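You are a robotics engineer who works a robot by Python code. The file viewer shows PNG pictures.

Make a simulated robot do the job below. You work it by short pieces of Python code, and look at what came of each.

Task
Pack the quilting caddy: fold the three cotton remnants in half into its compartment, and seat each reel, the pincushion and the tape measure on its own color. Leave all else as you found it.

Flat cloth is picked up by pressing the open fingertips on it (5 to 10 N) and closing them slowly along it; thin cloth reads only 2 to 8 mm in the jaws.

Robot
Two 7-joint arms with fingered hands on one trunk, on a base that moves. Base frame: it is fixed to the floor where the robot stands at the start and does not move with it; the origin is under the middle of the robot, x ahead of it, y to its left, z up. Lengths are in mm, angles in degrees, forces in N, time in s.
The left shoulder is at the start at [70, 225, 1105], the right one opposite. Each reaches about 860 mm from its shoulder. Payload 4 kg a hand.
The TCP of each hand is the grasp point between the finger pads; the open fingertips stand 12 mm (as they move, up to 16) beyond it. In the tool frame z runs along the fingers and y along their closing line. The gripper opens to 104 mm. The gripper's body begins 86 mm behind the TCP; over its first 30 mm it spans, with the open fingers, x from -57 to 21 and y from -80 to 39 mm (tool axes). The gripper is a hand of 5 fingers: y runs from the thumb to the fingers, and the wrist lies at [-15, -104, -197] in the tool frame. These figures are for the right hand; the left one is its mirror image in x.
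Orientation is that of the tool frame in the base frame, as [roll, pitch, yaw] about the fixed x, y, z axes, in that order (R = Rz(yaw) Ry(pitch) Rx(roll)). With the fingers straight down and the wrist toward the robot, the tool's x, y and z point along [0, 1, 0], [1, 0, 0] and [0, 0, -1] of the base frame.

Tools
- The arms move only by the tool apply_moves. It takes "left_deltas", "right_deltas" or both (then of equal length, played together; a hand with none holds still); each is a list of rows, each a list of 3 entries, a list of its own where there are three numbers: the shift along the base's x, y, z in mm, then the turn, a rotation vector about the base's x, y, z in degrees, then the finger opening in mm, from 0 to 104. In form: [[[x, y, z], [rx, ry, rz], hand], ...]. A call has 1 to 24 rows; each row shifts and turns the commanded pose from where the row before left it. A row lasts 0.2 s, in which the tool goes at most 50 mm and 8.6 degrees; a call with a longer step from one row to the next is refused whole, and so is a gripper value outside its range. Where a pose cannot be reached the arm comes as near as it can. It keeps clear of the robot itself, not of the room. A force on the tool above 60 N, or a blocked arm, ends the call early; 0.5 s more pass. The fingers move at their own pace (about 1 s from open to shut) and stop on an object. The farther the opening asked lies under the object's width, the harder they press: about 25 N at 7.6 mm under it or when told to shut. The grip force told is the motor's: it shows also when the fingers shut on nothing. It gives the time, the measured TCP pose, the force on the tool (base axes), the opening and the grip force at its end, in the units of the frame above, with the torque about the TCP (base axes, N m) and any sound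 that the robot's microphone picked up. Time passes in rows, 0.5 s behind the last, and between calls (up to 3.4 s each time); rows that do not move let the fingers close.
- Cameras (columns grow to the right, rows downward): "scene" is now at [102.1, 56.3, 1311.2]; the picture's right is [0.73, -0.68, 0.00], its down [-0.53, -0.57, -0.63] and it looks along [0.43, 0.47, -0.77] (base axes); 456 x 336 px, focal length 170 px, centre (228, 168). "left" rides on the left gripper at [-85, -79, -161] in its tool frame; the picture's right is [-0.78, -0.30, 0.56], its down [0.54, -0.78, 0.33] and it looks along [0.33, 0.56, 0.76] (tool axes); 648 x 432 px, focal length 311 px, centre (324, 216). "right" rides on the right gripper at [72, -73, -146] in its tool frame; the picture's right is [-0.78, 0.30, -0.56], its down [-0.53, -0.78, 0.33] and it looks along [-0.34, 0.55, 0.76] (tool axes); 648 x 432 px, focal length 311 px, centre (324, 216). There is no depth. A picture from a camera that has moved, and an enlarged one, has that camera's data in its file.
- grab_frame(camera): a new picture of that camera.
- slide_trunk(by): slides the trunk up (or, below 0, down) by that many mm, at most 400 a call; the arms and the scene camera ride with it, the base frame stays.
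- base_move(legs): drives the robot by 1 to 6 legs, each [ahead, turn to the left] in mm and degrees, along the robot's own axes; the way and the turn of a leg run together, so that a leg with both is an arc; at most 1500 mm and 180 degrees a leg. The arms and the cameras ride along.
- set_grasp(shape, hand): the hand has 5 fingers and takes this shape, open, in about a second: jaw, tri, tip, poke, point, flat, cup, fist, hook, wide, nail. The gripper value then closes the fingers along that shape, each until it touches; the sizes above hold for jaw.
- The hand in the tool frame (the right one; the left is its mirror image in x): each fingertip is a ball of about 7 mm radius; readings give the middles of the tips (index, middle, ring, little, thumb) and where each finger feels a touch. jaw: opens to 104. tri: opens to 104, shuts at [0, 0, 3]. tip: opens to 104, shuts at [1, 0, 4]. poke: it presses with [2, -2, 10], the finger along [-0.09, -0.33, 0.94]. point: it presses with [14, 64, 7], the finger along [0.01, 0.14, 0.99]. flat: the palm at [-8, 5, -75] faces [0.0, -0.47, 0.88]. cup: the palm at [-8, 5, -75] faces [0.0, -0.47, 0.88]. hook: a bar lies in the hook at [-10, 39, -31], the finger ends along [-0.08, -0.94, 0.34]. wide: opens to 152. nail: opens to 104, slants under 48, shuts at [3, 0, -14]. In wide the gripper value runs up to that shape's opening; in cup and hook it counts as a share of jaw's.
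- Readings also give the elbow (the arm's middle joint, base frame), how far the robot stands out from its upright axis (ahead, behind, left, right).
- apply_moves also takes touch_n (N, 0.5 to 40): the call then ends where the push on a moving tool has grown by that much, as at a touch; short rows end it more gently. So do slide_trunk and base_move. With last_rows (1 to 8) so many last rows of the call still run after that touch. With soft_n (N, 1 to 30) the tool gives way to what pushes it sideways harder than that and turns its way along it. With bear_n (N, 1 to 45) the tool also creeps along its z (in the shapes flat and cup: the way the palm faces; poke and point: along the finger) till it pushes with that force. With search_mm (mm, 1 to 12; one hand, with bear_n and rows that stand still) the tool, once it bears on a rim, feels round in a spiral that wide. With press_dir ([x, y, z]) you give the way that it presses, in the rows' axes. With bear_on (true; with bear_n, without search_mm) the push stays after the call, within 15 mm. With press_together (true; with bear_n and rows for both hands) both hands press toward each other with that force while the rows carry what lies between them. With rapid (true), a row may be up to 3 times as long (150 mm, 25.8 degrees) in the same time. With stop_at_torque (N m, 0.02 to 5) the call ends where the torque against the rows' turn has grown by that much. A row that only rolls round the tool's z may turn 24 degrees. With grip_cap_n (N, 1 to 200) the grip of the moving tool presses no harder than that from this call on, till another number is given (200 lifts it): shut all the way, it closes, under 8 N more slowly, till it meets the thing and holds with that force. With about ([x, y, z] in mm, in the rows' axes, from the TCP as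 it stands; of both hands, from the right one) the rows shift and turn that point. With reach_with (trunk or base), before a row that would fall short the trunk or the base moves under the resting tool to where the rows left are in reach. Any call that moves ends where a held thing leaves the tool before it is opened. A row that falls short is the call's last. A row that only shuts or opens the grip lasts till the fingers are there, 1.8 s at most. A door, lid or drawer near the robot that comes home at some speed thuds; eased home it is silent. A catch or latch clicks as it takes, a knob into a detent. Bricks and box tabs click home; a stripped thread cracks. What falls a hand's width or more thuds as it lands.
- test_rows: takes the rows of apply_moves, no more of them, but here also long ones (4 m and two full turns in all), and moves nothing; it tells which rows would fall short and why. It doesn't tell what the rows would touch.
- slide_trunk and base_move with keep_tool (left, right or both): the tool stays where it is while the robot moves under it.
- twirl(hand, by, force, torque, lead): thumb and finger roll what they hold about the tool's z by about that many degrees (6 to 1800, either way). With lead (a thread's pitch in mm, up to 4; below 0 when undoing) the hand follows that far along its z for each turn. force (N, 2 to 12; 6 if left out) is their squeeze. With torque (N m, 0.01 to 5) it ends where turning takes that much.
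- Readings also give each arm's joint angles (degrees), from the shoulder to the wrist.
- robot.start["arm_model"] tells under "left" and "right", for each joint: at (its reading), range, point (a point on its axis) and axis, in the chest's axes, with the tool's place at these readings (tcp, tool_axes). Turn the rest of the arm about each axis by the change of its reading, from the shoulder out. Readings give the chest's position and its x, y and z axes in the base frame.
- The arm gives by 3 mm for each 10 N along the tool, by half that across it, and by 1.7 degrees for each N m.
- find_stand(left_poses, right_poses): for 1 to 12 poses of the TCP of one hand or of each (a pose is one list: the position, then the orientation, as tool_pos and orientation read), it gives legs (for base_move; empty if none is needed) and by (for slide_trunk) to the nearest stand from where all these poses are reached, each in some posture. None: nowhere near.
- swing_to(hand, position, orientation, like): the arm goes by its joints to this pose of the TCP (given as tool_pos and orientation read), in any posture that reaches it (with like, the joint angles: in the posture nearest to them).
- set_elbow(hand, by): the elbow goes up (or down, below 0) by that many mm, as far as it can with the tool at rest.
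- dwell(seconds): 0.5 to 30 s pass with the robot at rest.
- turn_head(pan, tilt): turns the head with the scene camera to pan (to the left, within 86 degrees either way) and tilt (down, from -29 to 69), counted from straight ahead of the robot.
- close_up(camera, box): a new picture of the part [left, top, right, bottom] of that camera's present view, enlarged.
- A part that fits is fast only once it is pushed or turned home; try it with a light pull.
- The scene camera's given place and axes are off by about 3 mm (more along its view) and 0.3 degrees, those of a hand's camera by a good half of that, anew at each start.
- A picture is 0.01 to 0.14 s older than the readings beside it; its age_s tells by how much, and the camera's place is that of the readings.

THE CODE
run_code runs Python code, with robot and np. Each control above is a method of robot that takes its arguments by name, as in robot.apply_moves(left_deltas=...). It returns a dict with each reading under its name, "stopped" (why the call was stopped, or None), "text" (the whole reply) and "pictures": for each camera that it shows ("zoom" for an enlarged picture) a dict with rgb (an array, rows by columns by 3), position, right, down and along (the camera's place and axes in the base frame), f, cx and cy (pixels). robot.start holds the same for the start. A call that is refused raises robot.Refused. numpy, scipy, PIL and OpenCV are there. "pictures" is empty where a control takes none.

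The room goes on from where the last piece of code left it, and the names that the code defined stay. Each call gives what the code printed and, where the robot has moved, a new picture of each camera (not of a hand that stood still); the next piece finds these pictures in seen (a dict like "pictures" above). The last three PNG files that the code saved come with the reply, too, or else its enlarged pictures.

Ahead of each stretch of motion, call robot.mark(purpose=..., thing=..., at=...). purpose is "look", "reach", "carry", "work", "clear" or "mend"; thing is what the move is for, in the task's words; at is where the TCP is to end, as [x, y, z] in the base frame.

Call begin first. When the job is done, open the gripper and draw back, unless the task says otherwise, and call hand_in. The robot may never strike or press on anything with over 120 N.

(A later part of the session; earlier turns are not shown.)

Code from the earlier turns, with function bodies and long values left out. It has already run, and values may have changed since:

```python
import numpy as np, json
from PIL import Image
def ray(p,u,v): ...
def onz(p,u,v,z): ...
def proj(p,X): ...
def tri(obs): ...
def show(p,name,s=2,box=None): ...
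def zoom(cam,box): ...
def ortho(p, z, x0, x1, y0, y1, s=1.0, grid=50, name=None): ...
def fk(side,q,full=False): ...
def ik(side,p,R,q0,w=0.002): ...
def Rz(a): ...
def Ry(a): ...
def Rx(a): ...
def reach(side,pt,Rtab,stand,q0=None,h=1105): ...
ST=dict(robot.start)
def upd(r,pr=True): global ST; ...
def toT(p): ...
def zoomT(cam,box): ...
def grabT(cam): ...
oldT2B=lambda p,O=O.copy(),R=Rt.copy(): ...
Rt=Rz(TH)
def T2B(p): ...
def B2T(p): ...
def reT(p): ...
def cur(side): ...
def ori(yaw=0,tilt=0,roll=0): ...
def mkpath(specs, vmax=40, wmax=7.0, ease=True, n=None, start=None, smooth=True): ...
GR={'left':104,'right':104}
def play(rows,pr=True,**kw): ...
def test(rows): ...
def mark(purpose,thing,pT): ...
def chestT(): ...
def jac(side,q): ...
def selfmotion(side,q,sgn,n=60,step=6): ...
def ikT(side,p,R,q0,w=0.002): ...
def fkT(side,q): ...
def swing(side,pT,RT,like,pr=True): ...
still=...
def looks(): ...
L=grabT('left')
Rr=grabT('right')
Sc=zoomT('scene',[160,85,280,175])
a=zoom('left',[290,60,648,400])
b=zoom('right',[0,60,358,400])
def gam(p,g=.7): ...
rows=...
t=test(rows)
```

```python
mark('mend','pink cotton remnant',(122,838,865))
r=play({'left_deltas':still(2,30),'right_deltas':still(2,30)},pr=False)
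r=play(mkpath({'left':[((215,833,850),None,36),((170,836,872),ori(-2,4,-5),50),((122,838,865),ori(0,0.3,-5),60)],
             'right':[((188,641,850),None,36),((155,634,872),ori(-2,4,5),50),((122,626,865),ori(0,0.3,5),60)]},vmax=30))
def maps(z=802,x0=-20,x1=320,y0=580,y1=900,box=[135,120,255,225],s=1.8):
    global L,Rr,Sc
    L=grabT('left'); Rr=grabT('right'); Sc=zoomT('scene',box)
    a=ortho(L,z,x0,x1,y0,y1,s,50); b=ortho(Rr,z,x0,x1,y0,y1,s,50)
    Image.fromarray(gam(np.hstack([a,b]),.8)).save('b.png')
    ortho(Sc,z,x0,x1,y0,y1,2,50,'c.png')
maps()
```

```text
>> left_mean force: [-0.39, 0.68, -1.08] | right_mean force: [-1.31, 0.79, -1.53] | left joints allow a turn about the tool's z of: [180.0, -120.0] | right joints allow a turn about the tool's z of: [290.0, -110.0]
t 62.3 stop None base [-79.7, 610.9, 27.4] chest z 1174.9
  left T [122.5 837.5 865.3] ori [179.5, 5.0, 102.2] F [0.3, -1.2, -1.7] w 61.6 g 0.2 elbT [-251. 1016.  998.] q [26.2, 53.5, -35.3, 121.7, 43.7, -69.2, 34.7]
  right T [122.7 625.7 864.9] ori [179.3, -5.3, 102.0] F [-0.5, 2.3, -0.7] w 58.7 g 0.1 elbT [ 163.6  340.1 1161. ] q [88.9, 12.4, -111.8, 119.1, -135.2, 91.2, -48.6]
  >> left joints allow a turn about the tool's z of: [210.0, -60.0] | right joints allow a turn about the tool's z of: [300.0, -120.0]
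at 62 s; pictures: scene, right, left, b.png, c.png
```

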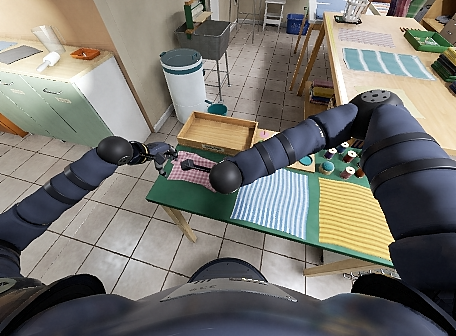

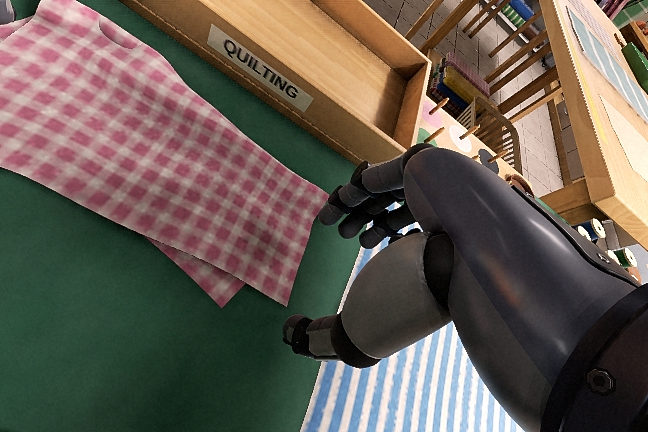

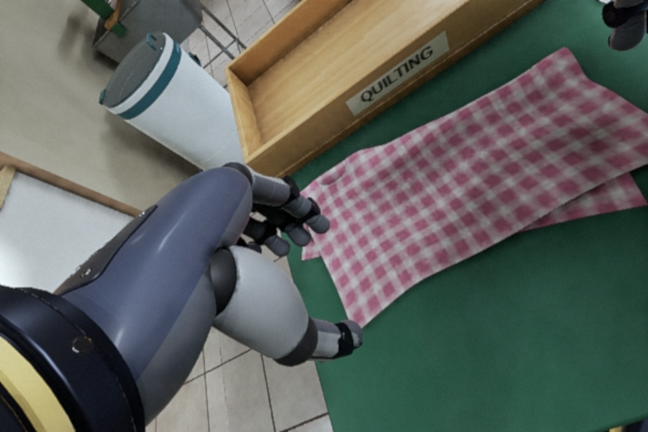

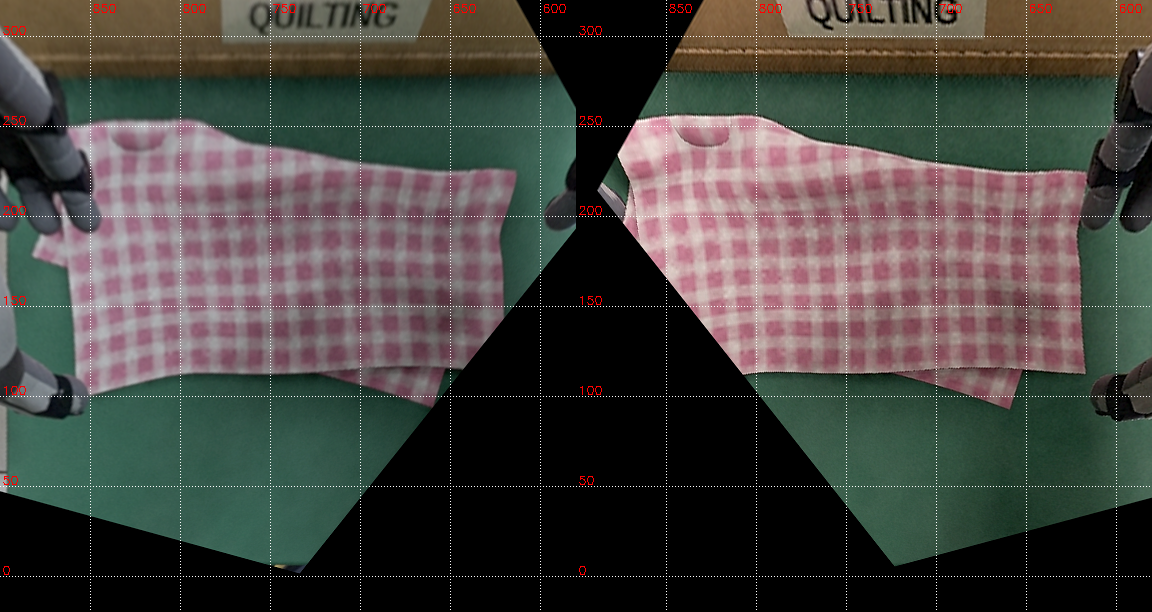

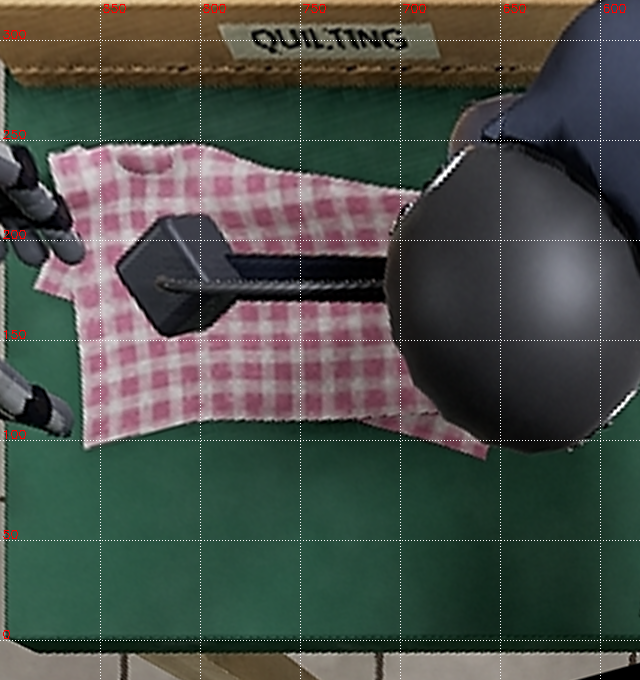

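```python
def pinch(pl,pr_,op=56,roll=3,F=8,z=816,yawl=0,yawr=0,thing='',step=7):
    r=play(mkpath({'left':[((pl[0],pl[1],z),ori(yawl,0.3,-roll),op)],'right':[((pr_[0],pr_[1],z),ori(yawr,0.3,roll),op)]},vmax=25),pr=False)
    r=play({'left_deltas':still(4,op),'right_deltas':still(4,op)},bear_n=F)
    mark('work',thing,(pl[0],pl[1],z-4))
    gs=list(np.arange(op-step,2.9,-step))+[0,0]
    rows=[[[0,0,0],[0,0,0],float(g)] for g in gs]
    r=play({'left_deltas':rows,'right_deltas':rows},bear_n=F)
    for s in ('left','right'): print(s,r[s+'_fingertips'])
    return r
mark('mend','pink cotton remnant',(129,840,813))
r=pinch((129,840),(142,632),thing='pink cotton remnant')
maps(); looks()
```

```text
>> left joints allow a turn about the tool's z of: [200.0, -70.0] | right joints allow a turn about the tool's z of: [300.0, -110.0]
t 64.7 stop None base [-79.7, 610.9, 27.4] chest z 1175.1
  left T [129.6 840.2 812.5] ori [179.1, 3.0, 102.2] F [-0.1, 1.1, 8.1] w 56.2 g 0.1 elbT [-253.9 1002.3  978. ] q [22.4, 50.5, -38.4, 116.1, 36.3, -63.3, 33.1]
  right T [141.7 632.6 812.7] ori [179.3, -2.9, 102.3] F [0.6, 0.8, 8.8] w 55.8 g 0.0 elbT [ 160.2  353.1 1134. ] q [84.4, 9.9, -116.1, 109.8, -138.9, 86.2, -51.2]
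  >> left_mean force: [0.41, 1.06, 4.59] | left_touch: [-, -, -, -, [0.1, -40.1, 12.2]] | right_mean force: [0.08, 0.76, 5.32] | right_touch: [-, -, -, -, [1.8, -40.3, 12.0]] | left joints allow a turn about the tool's z of: [200.0, -70.0] | right joints allow a turn about the tool's z of: [300.0, -110.0]
t 67.1 stop stopped in row 4 (left hand): the held thing left the tool; the commanded pose is now the measured one base [-79.7, 610.8, 27.4] chest z 1174.7
  left T [132.1 840.4 811.3] ori [178.8, 3.0, 102.1] F [-0.6, 0.1, -1.2] w 18.7 g 21.4 elbT [-254.1 1001.3  977. ] q [22.4, 50.2, -38.5, 116.0, 35.9, -63.1, 33.1]
  right T [144.  633.  811.6] ori [179.3, -2.9, 102.3] F [-1.0, 0.8, 0.5] w 19.4 g 20.9 elbT [ 160.   352.1 1134. ] q [84.5, 10.0, -116.3, 109.8, -139.0, 86.1, -51.3]
  >> left_mean force: [2.26, 1.26, 7.23] | right_mean force: [1.85, 2.09, 6.61] | left joints allow a turn about the tool's z of: [200.0, -90.0] | right joints allow a turn about the tool's z of: [300.0, -110.0] | stopped in row 4 (left hand): the held thing left the tool; the commanded pose is now the measured one
left [[-6.0, 12.9, 2.0], [11.5, 13.8, 1.3], [27.9, 17.5, 1.2], [42.6, 18.8, -12.2], [-2.6, 3.6, -5.8]]
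right [[4.5, 15.2, 1.8], [-11.2, 12.5, 1.2], [-26.5, 15.4, 0.0], [-42.6, 17.7, -11.6], [2.4, 3.3, -3.6]]
at 69 s; pictures: scene, right, left, b.png, c.png, a.png
```

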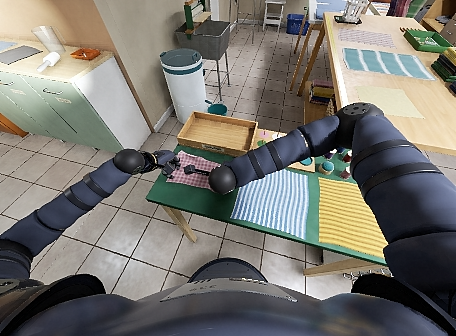

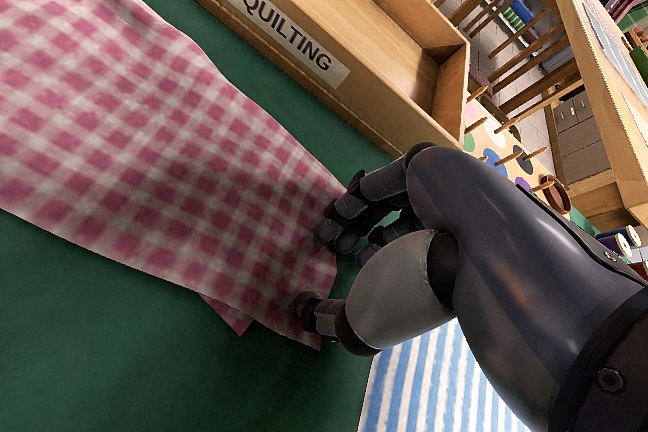

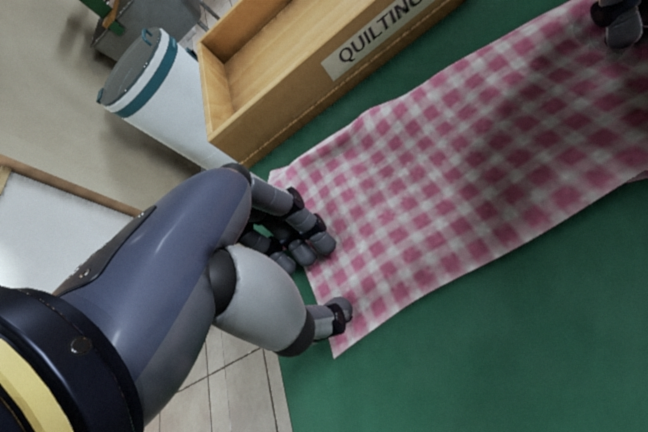

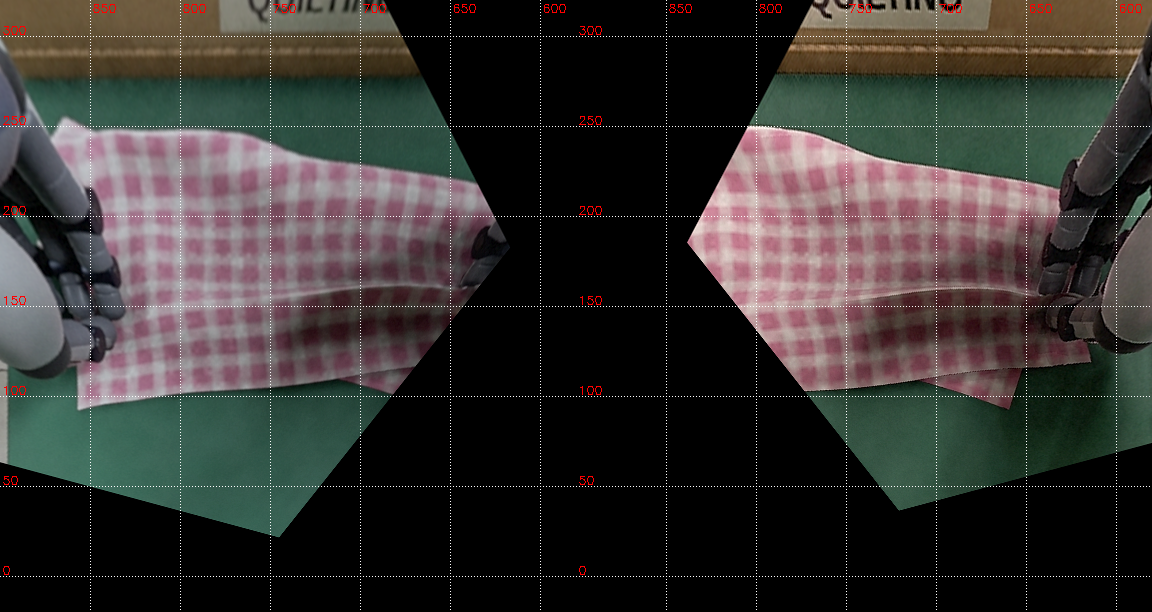

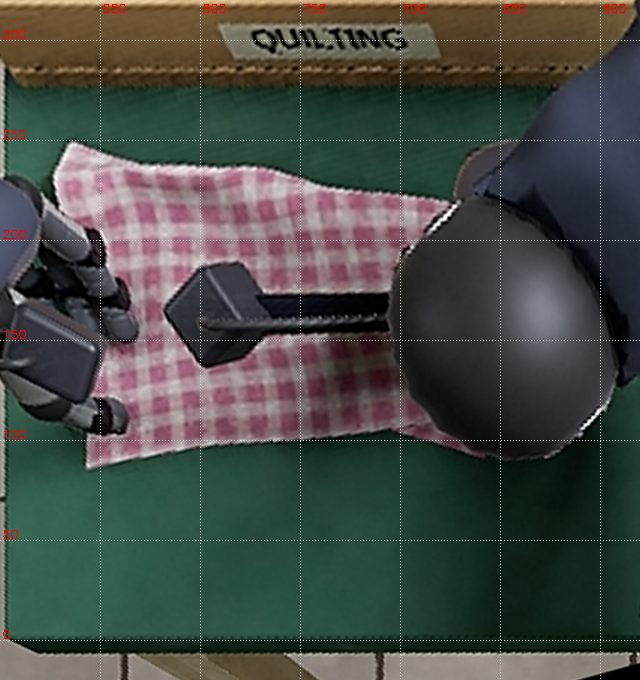

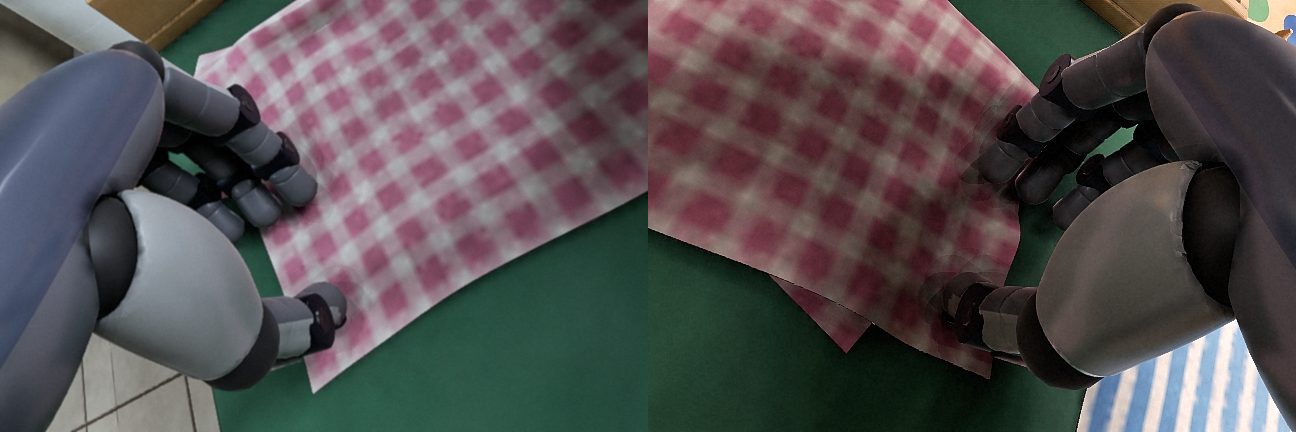

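```python
maps(x0=40,x1=300,s=2.0)
```

```text
at 69 s; pictures: b.png, c.png
```

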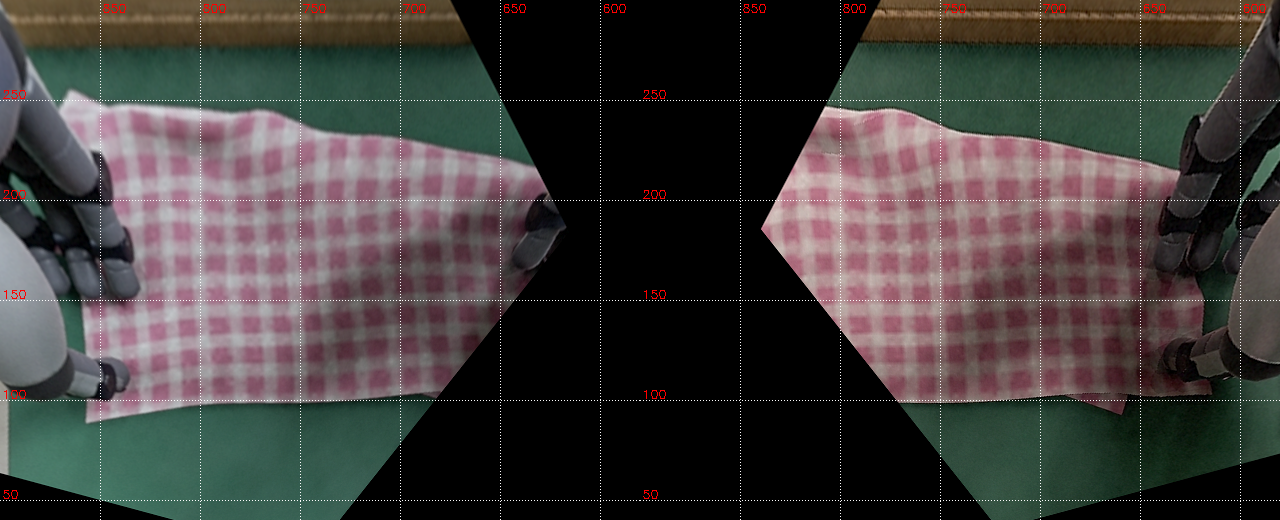

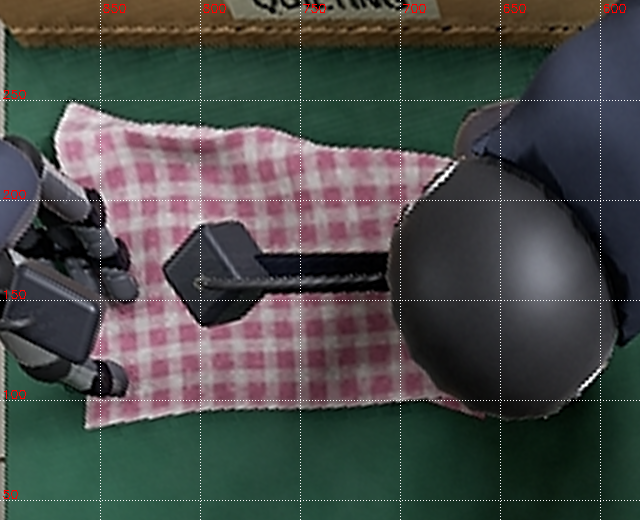

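```python
def shut(op,F=8,steps=(6,12)):
    rows=[[[0,0,0],[0,0,0],float(g)] for g in [op-s for s in steps]+[0,0]]
    r=play({'left_deltas':rows,'right_deltas':rows},bear_n=F)
    if r['stopped']:
        r=play({'left_deltas':still(3,0),'right_deltas':still(3,0)},bear_n=F)
    for s in ('left','right'): print(s,r[s+'_fingertips'])
    return r
GR['left']=GR['right']=28
mark('mend','pink cotton remnant',(127,840,813))
r=play(mkpath({'left':[((130,840,819),ori(0,0,-3),32),((127,840,819),None,50),((127,840,815),None,50)],'right':[((142,632,819),ori(0,0,3),32),((140,631,819),None,50),((140,631,815),None,50)]},n=4,ease=False),pr=False)
r=play({'left_deltas':still(4,50),'right_deltas':still(4,50)},bear_n=8)
mark('work','pink cotton remnant',(127,840,812))
r=shut(50)
maps(x0=40,x1=300,s=2.0); looks()
```

```text
>> left joints allow a turn about the tool's z of: [200.0, -70.0] | right joints allow a turn about the tool's z of: [300.0, -110.0]
t 71.4 stop None base [-79.7, 610.9, 27.4] chest z 1175.0
  left T [127.3 839.9 813. ] ori [179.5, 3.0, 102.2] F [-1.5, 0.3, 10.0] w 49.7 g 0.1 elbT [-254.9 1002.5  978. ] q [22.4, 50.5, -38.3, 116.4, 36.6, -63.9, 33.1]
  right T [140.  631.2 813.3] ori [179.8, -2.9, 102.2] F [-0.1, 0.8, 7.5] w 50.0 g 0.1 elbT [ 160.   352.1 1135. ] q [84.5, 10.2, -116.0, 110.2, -138.4, 86.1, -51.3]
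  >> left_mean force: [0.46, 0.49, 7.13] | right_mean force: [-0.41, 0.8, 6.64] | left joints allow a turn about the tool's z of: [200.0, -70.0] | right joints allow a turn about the tool's z of: [300.0, -110.0]
t 73.2 stop None base [-79.7, 610.8, 27.4] chest z 1175.0
  left T [126.7 839.1 812.9] ori [179.4, 3.0, 102.3] F [-1.3, -0.4, 7.5] w 18.7 g 18.3 elbT [-254.9 1002.5  978. ] q [22.3, 50.5, -38.3, 116.5, 36.4, -63.8, 33.3]
  right T [139.2 631.3 813.3] ori [179.6, -2.9, 102.2] F [0.0, 0.0, 9.7] w 25.2 g 0.0 elbT [ 160.   352.1 1134. ] q [84.4, 10.1, -116.1, 110.2, -138.6, 86.3, -51.1]
  >> left_mean force: [0.81, 0.39, 7.13] | right_mean force: [1.4, 1.21, 8.08] | left joints allow a turn about the tool's z of: [200.0, -70.0] | right joints allow a turn about the tool's z of: [300.0, -110.0]
left [[-6.0, 13.0, 3.5], [10.6, 30.8, 5.0], [27.0, 7.0, 0.1], [41.7, 13.0, -11.8], [-0.2, -11.4, 2.7]]
right [[6.6, 17.9, 2.9], [-11.2, 30.4, 4.7], [-27.3, 7.3, 0.6], [-43.4, 14.1, -12.4], [0.0, -14.5, 2.9]]
at 73 s; pictures: scene, right, left, b.png, c.png, a.png
```

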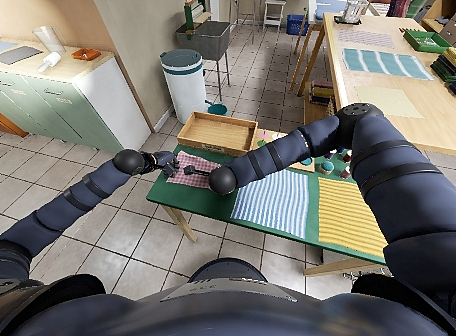

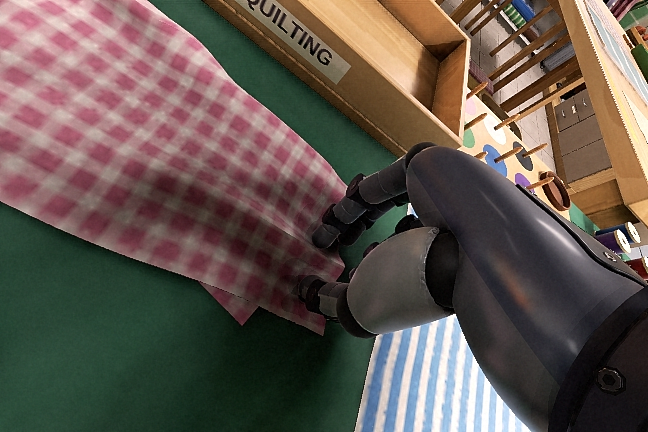

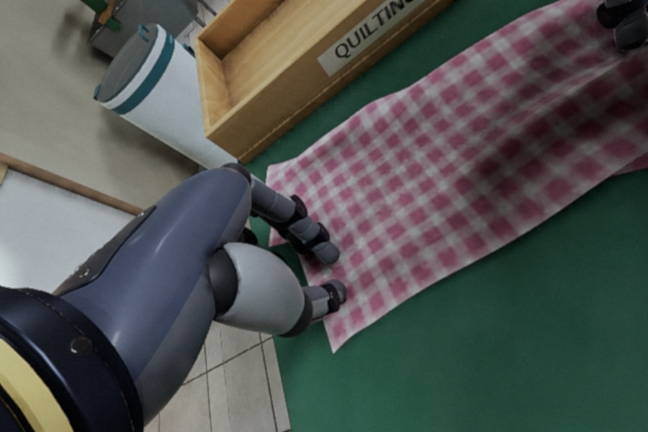

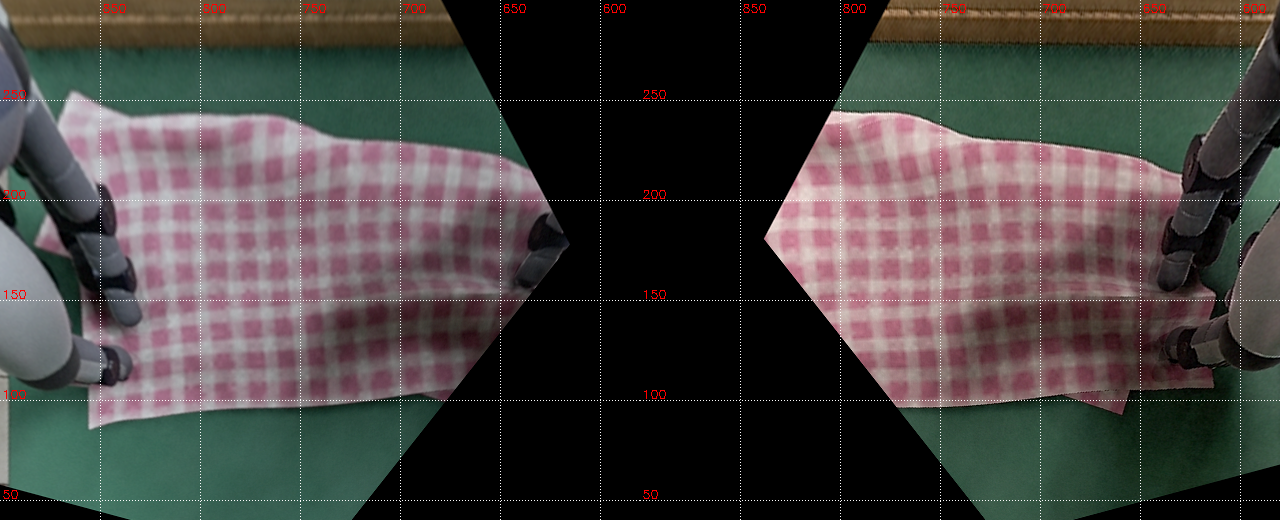

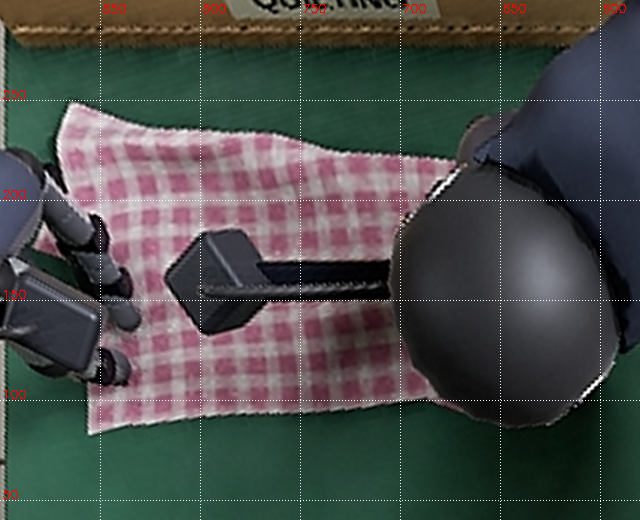

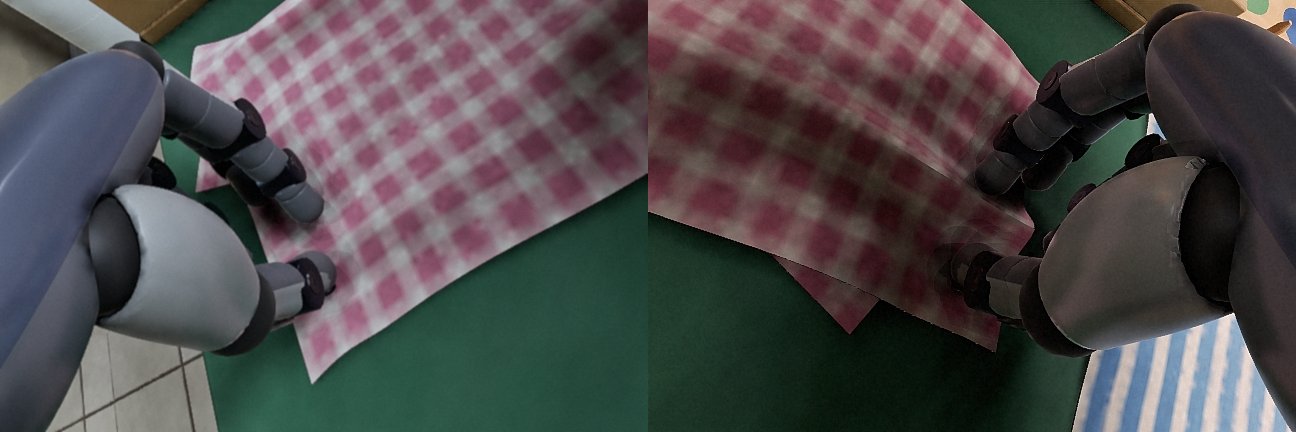

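```python
r=play({'left_deltas':still(5,0),'right_deltas':still(5,0)},bear_n=6)
for s in ('left','right'): print(s,r[s+'_fingertips'])
maps(x0=40,x1=300,s=2.0); looks()
```

```text
t 74.0 stop stopped in row 2 (left hand): the held thing left the tool; the commanded pose is now the measured one base [-79.7, 610.9, 27.4] chest z 1174.7
  left T [129.7 839.8 812.7] ori [178.9, 2.8, 102.1] F [-0.4, 0.1, -0.1] w 7.6 g 0.1 elbT [-254.9 1002.5  977. ] q [22.3, 50.4, -38.3, 116.5, 35.9, -63.5, 33.2]
  right T [139.2 632.3 813.6] ori [-179.9, -2.7, 102.3] F [-1.0, 1.2, -1.0] w 16.2 g 25.0 elbT [ 160.   352.1 1135. ] q [84.6, 10.1, -115.8, 110.3, -138.0, 86.3, -51.4]
  >> left_mean force: [3.5, 0.61, 3.48] | right_mean force: [-1.84, -0.35, 11.29] | left joints allow a turn about the tool's z of: [200.0, -70.0] | right joints allow a turn about the tool's z of: [300.0, -110.0] | stopped in row 2 (left hand): the held thing left the tool; the commanded pose is now the measured one
left [[-6.1, 5.5, 5.3], [10.5, 28.0, 3.7], [27.7, 9.0, -0.7], [44.5, 10.9, -11.8], [0.6, -5.1, 3.1]]
right [[6.5, 13.7, 2.2], [-10.6, 19.0, 1.5], [-27.9, 17.7, -0.6], [-42.1, 19.7, -11.6], [1.1, 4.3, -3.2]]
at 74 s; pictures: scene, right, left, b.png, c.png, a.png
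```

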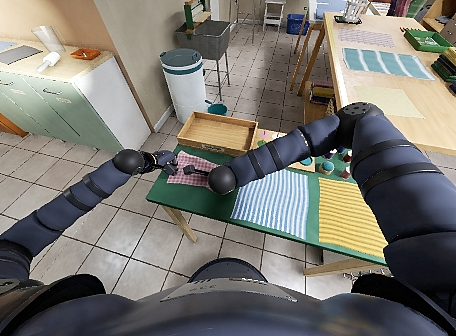

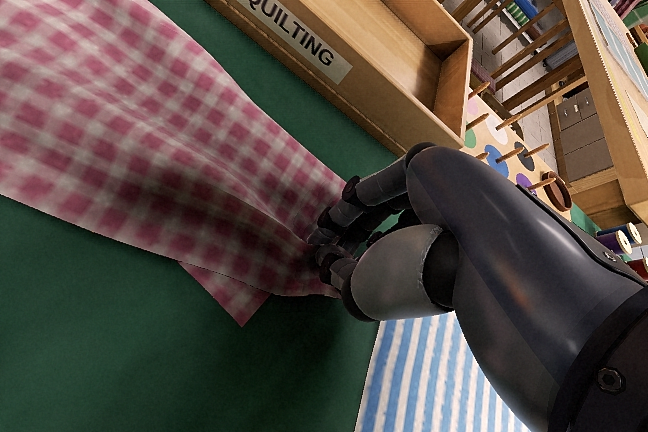

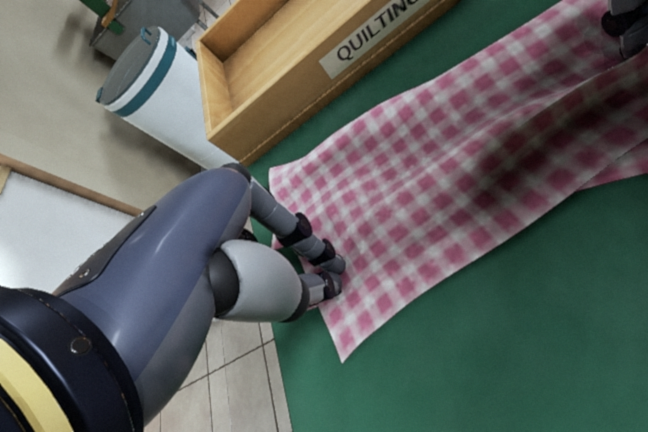

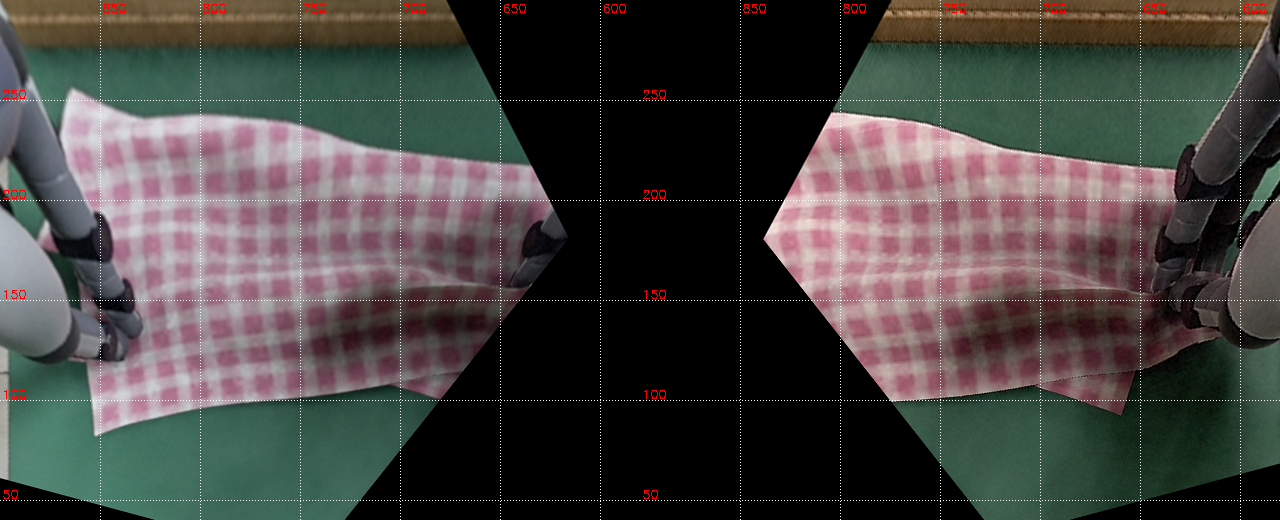

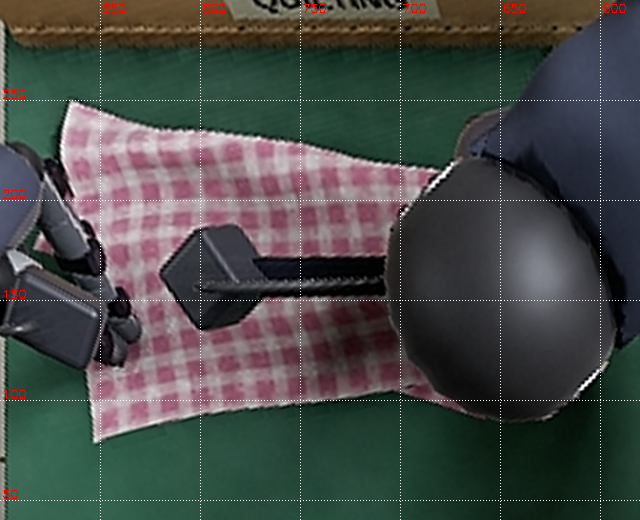

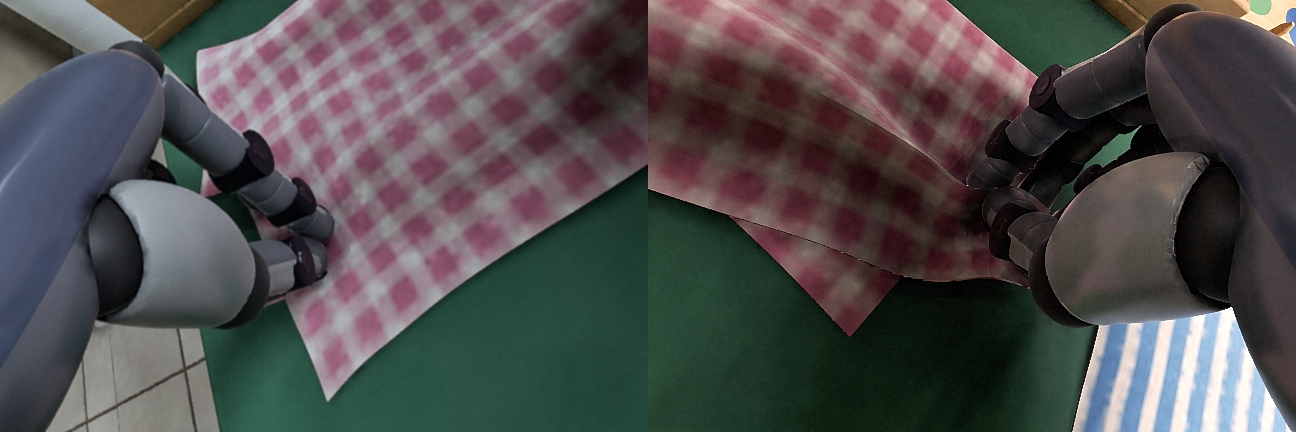

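```python
mark('mend','pink cotton remnant',(131,834,813))
r=play(mkpath({'left':[((130,836,820),ori(0,2,-1.5),20),((131,834,820),None,64),((131,834,816),None,64)]},n=4,ease=False),pr=False)
r=play({'left_deltas':still(4,64)},bear_n=9)
print(r['left_fingertips'],np.array(r['left_moment'])@Rt*1000)
mark('work','pink cotton remnant',(131,834,812))
r=play({'left_deltas':[[[0,0,0],[0,0,0],float(g)] for g in (57,50,43,36,29,22,15,8,0,0)]})
print(r['left_fingertips'],r['right_fingertips'])
maps(x0=40,x1=300,s=2.0); looks()
```

```text
>> left joints allow a turn about the tool's z of: [210.0, -70.0]
t 76.8 stop None base [-79.7, 610.9, 27.4] chest z 1175.0
  left T [131.7 833.5 812.7] ori [178.6, 1.7, 102.1] F [-1.8, 0.1, 8.8] w 63.7 g 0.1 elbT [-250.9  997.5  973. ] q [22.6, 49.1, -39.0, 116.9, 33.6, -64.8, 33.9]
  right T [139.4 631.5 813.8] ori [180.0, -2.7, 102.2] F [-0.3, 1.6, -0.4] w 10.4 g 25.1 elbT [ 160.   352.1 1135. ] q [84.6, 10.1, -115.9, 110.3, -138.1, 86.3, -51.4]
  >> left_mean force: [-0.97, 0.18, 7.63] | right_mean force: [-0.93, 2.03, -0.56] | left joints allow a turn about the tool's z of: [210.0, -70.0]
[[-6.6, 38.8, 4.5], [11.1, 39.0, 4.5], [27.5, 39.8, 0.6], [41.9, 40.4, -12.0], [-0.3, -40.6, 2.8]] [ 70.   87.2 220. ]
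t 78.1 stop stopped in row 2 (left hand): the held thing left the tool; the commanded pose is now the measured one base [-79.6, 610.9, 27.4] chest z 1174.9
  left T [135.7 833.3 813.5] ori [177.8, 1.5, 102.0] F [1.4, 1.0, 2.7] w 50.0 g 0.1 elbT [-249.9  997.3  972. ] q [22.5, 49.0, -39.0, 117.0, 32.7, -64.3, 34.0]
  right T [140.1 631.6 814. ] ori [-179.9, -2.8, 102.2] F [-1.7, 1.0, -1.7] w 9.7 g 25.2 elbT [ 160.   352.1 1136. ] q [84.7, 10.2, -115.8, 110.4, -138.0, 86.3, -51.4]
  >> left_mean force: [-1.92, 0.15, 6.7] | right_mean force: [-0.79, 1.3, -0.52] | left joints allow a turn about the tool's z of: [210.0, -70.0] | stopped in row 2 (left hand): the held thing left the tool; the commanded pose is now the measured one
[[-5.7, 35.9, 3.7], [10.7, 34.4, 3.4], [28.0, 32.2, 1.8], [41.5, 34.3, -11.8], [-0.5, -29.5, 3.2]] [[8.4, 14.0, 4.2], [-9.5, 16.4, 1.5], [-27.5, 12.6, -0.5], [-43.3, 15.4, -12.4], [-0.5, 6.8, -1.4]]
at 78 s; pictures: scene, right, left, b.png, c.png, a.png
```

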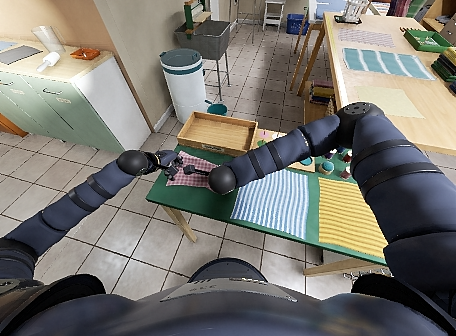

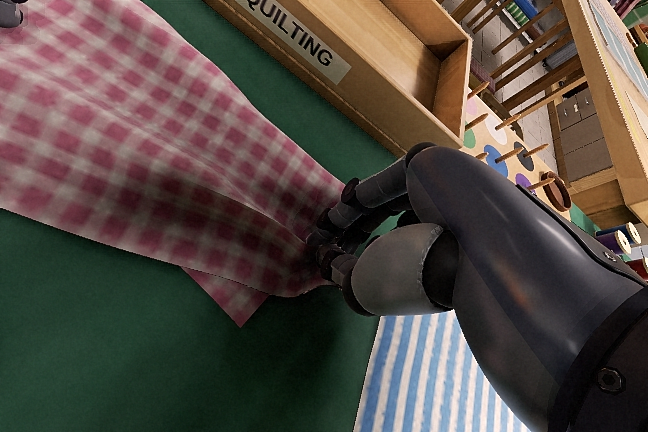

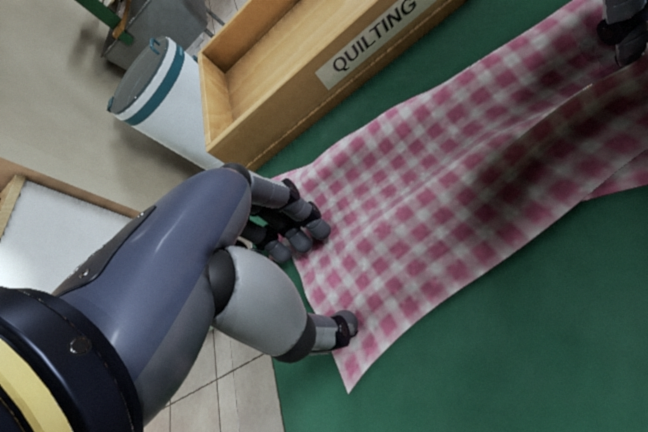

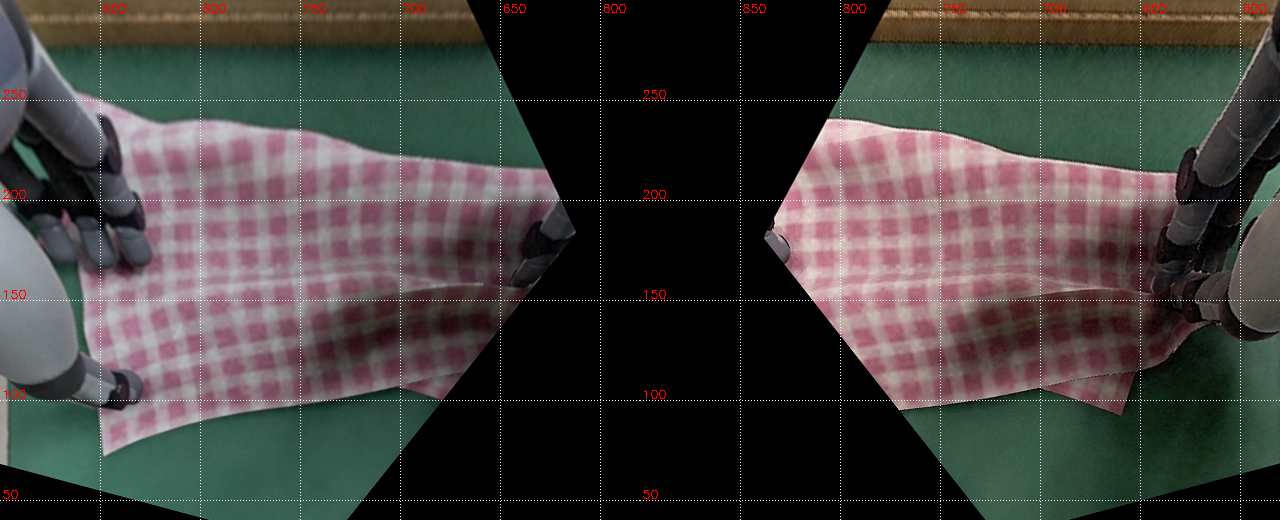

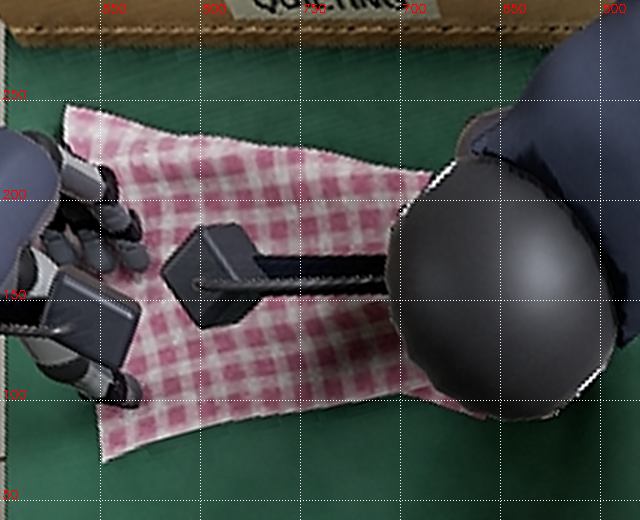

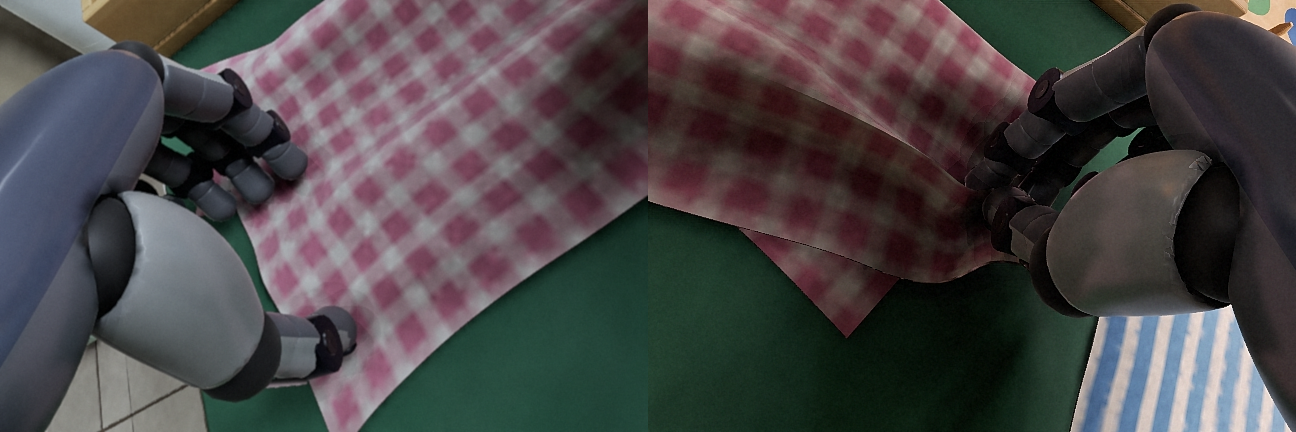

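```python
import re
def gather(sides,gs,F=8,pre=0):
    gs=[float(g) for g in gs]
    gs=[GR[sides[0]]]*pre+gs
    while gs:
        r=robot.apply_moves(**{s+'_deltas':[[[0,0,0],[0,0,0],g] for g in gs] for s in sides},bear_n=F); upd(r,False)
        print(r['clock'],r['stopped'],[(r[s+'_gripper_width'],r[s+'_grip_force'],r[s+'_ft_force'][2]) for s in sides])
        if not r['stopped']: break
        m=re.search(r'row (\d+)',r['stopped'])
        if not m or 'left the tool' not in r['stopped']: break
        gs=gs[int(m.group(1)):]
    for s in sides: GR[s]=0; print(s,cur(s)[0],r[s+'_fingertips'])
    return r
GR['left']=50
r=gather(['left'],[43,36,29,22,15,8,0,0],F=8,pre=2)
maps(x0=40,x1=300,s=2.0); looks()
```

```text
80.8 stopped in row 8 (left hand): the held thing left the tool; the commanded pose is now the measured one [(13.0, 17.2, 2.2)]
81.7 stopped in row 1 (left hand): the held thing left the tool; the commanded pose is now the measured one [(0.0, 0.0, 2.2)]
82.5 None [(0.0, 25.2, 4.3)]
left [137.3 833.9 812.8] [[-8.8, 5.7, 4.9], [10.7, 4.9, 3.6], [27.4, 0.2, 1.7], [43.3, 1.8, -11.8], [0.5, 3.9, 1.8]]
at 85 s; pictures: scene, left, b.png, c.png, a.png
```

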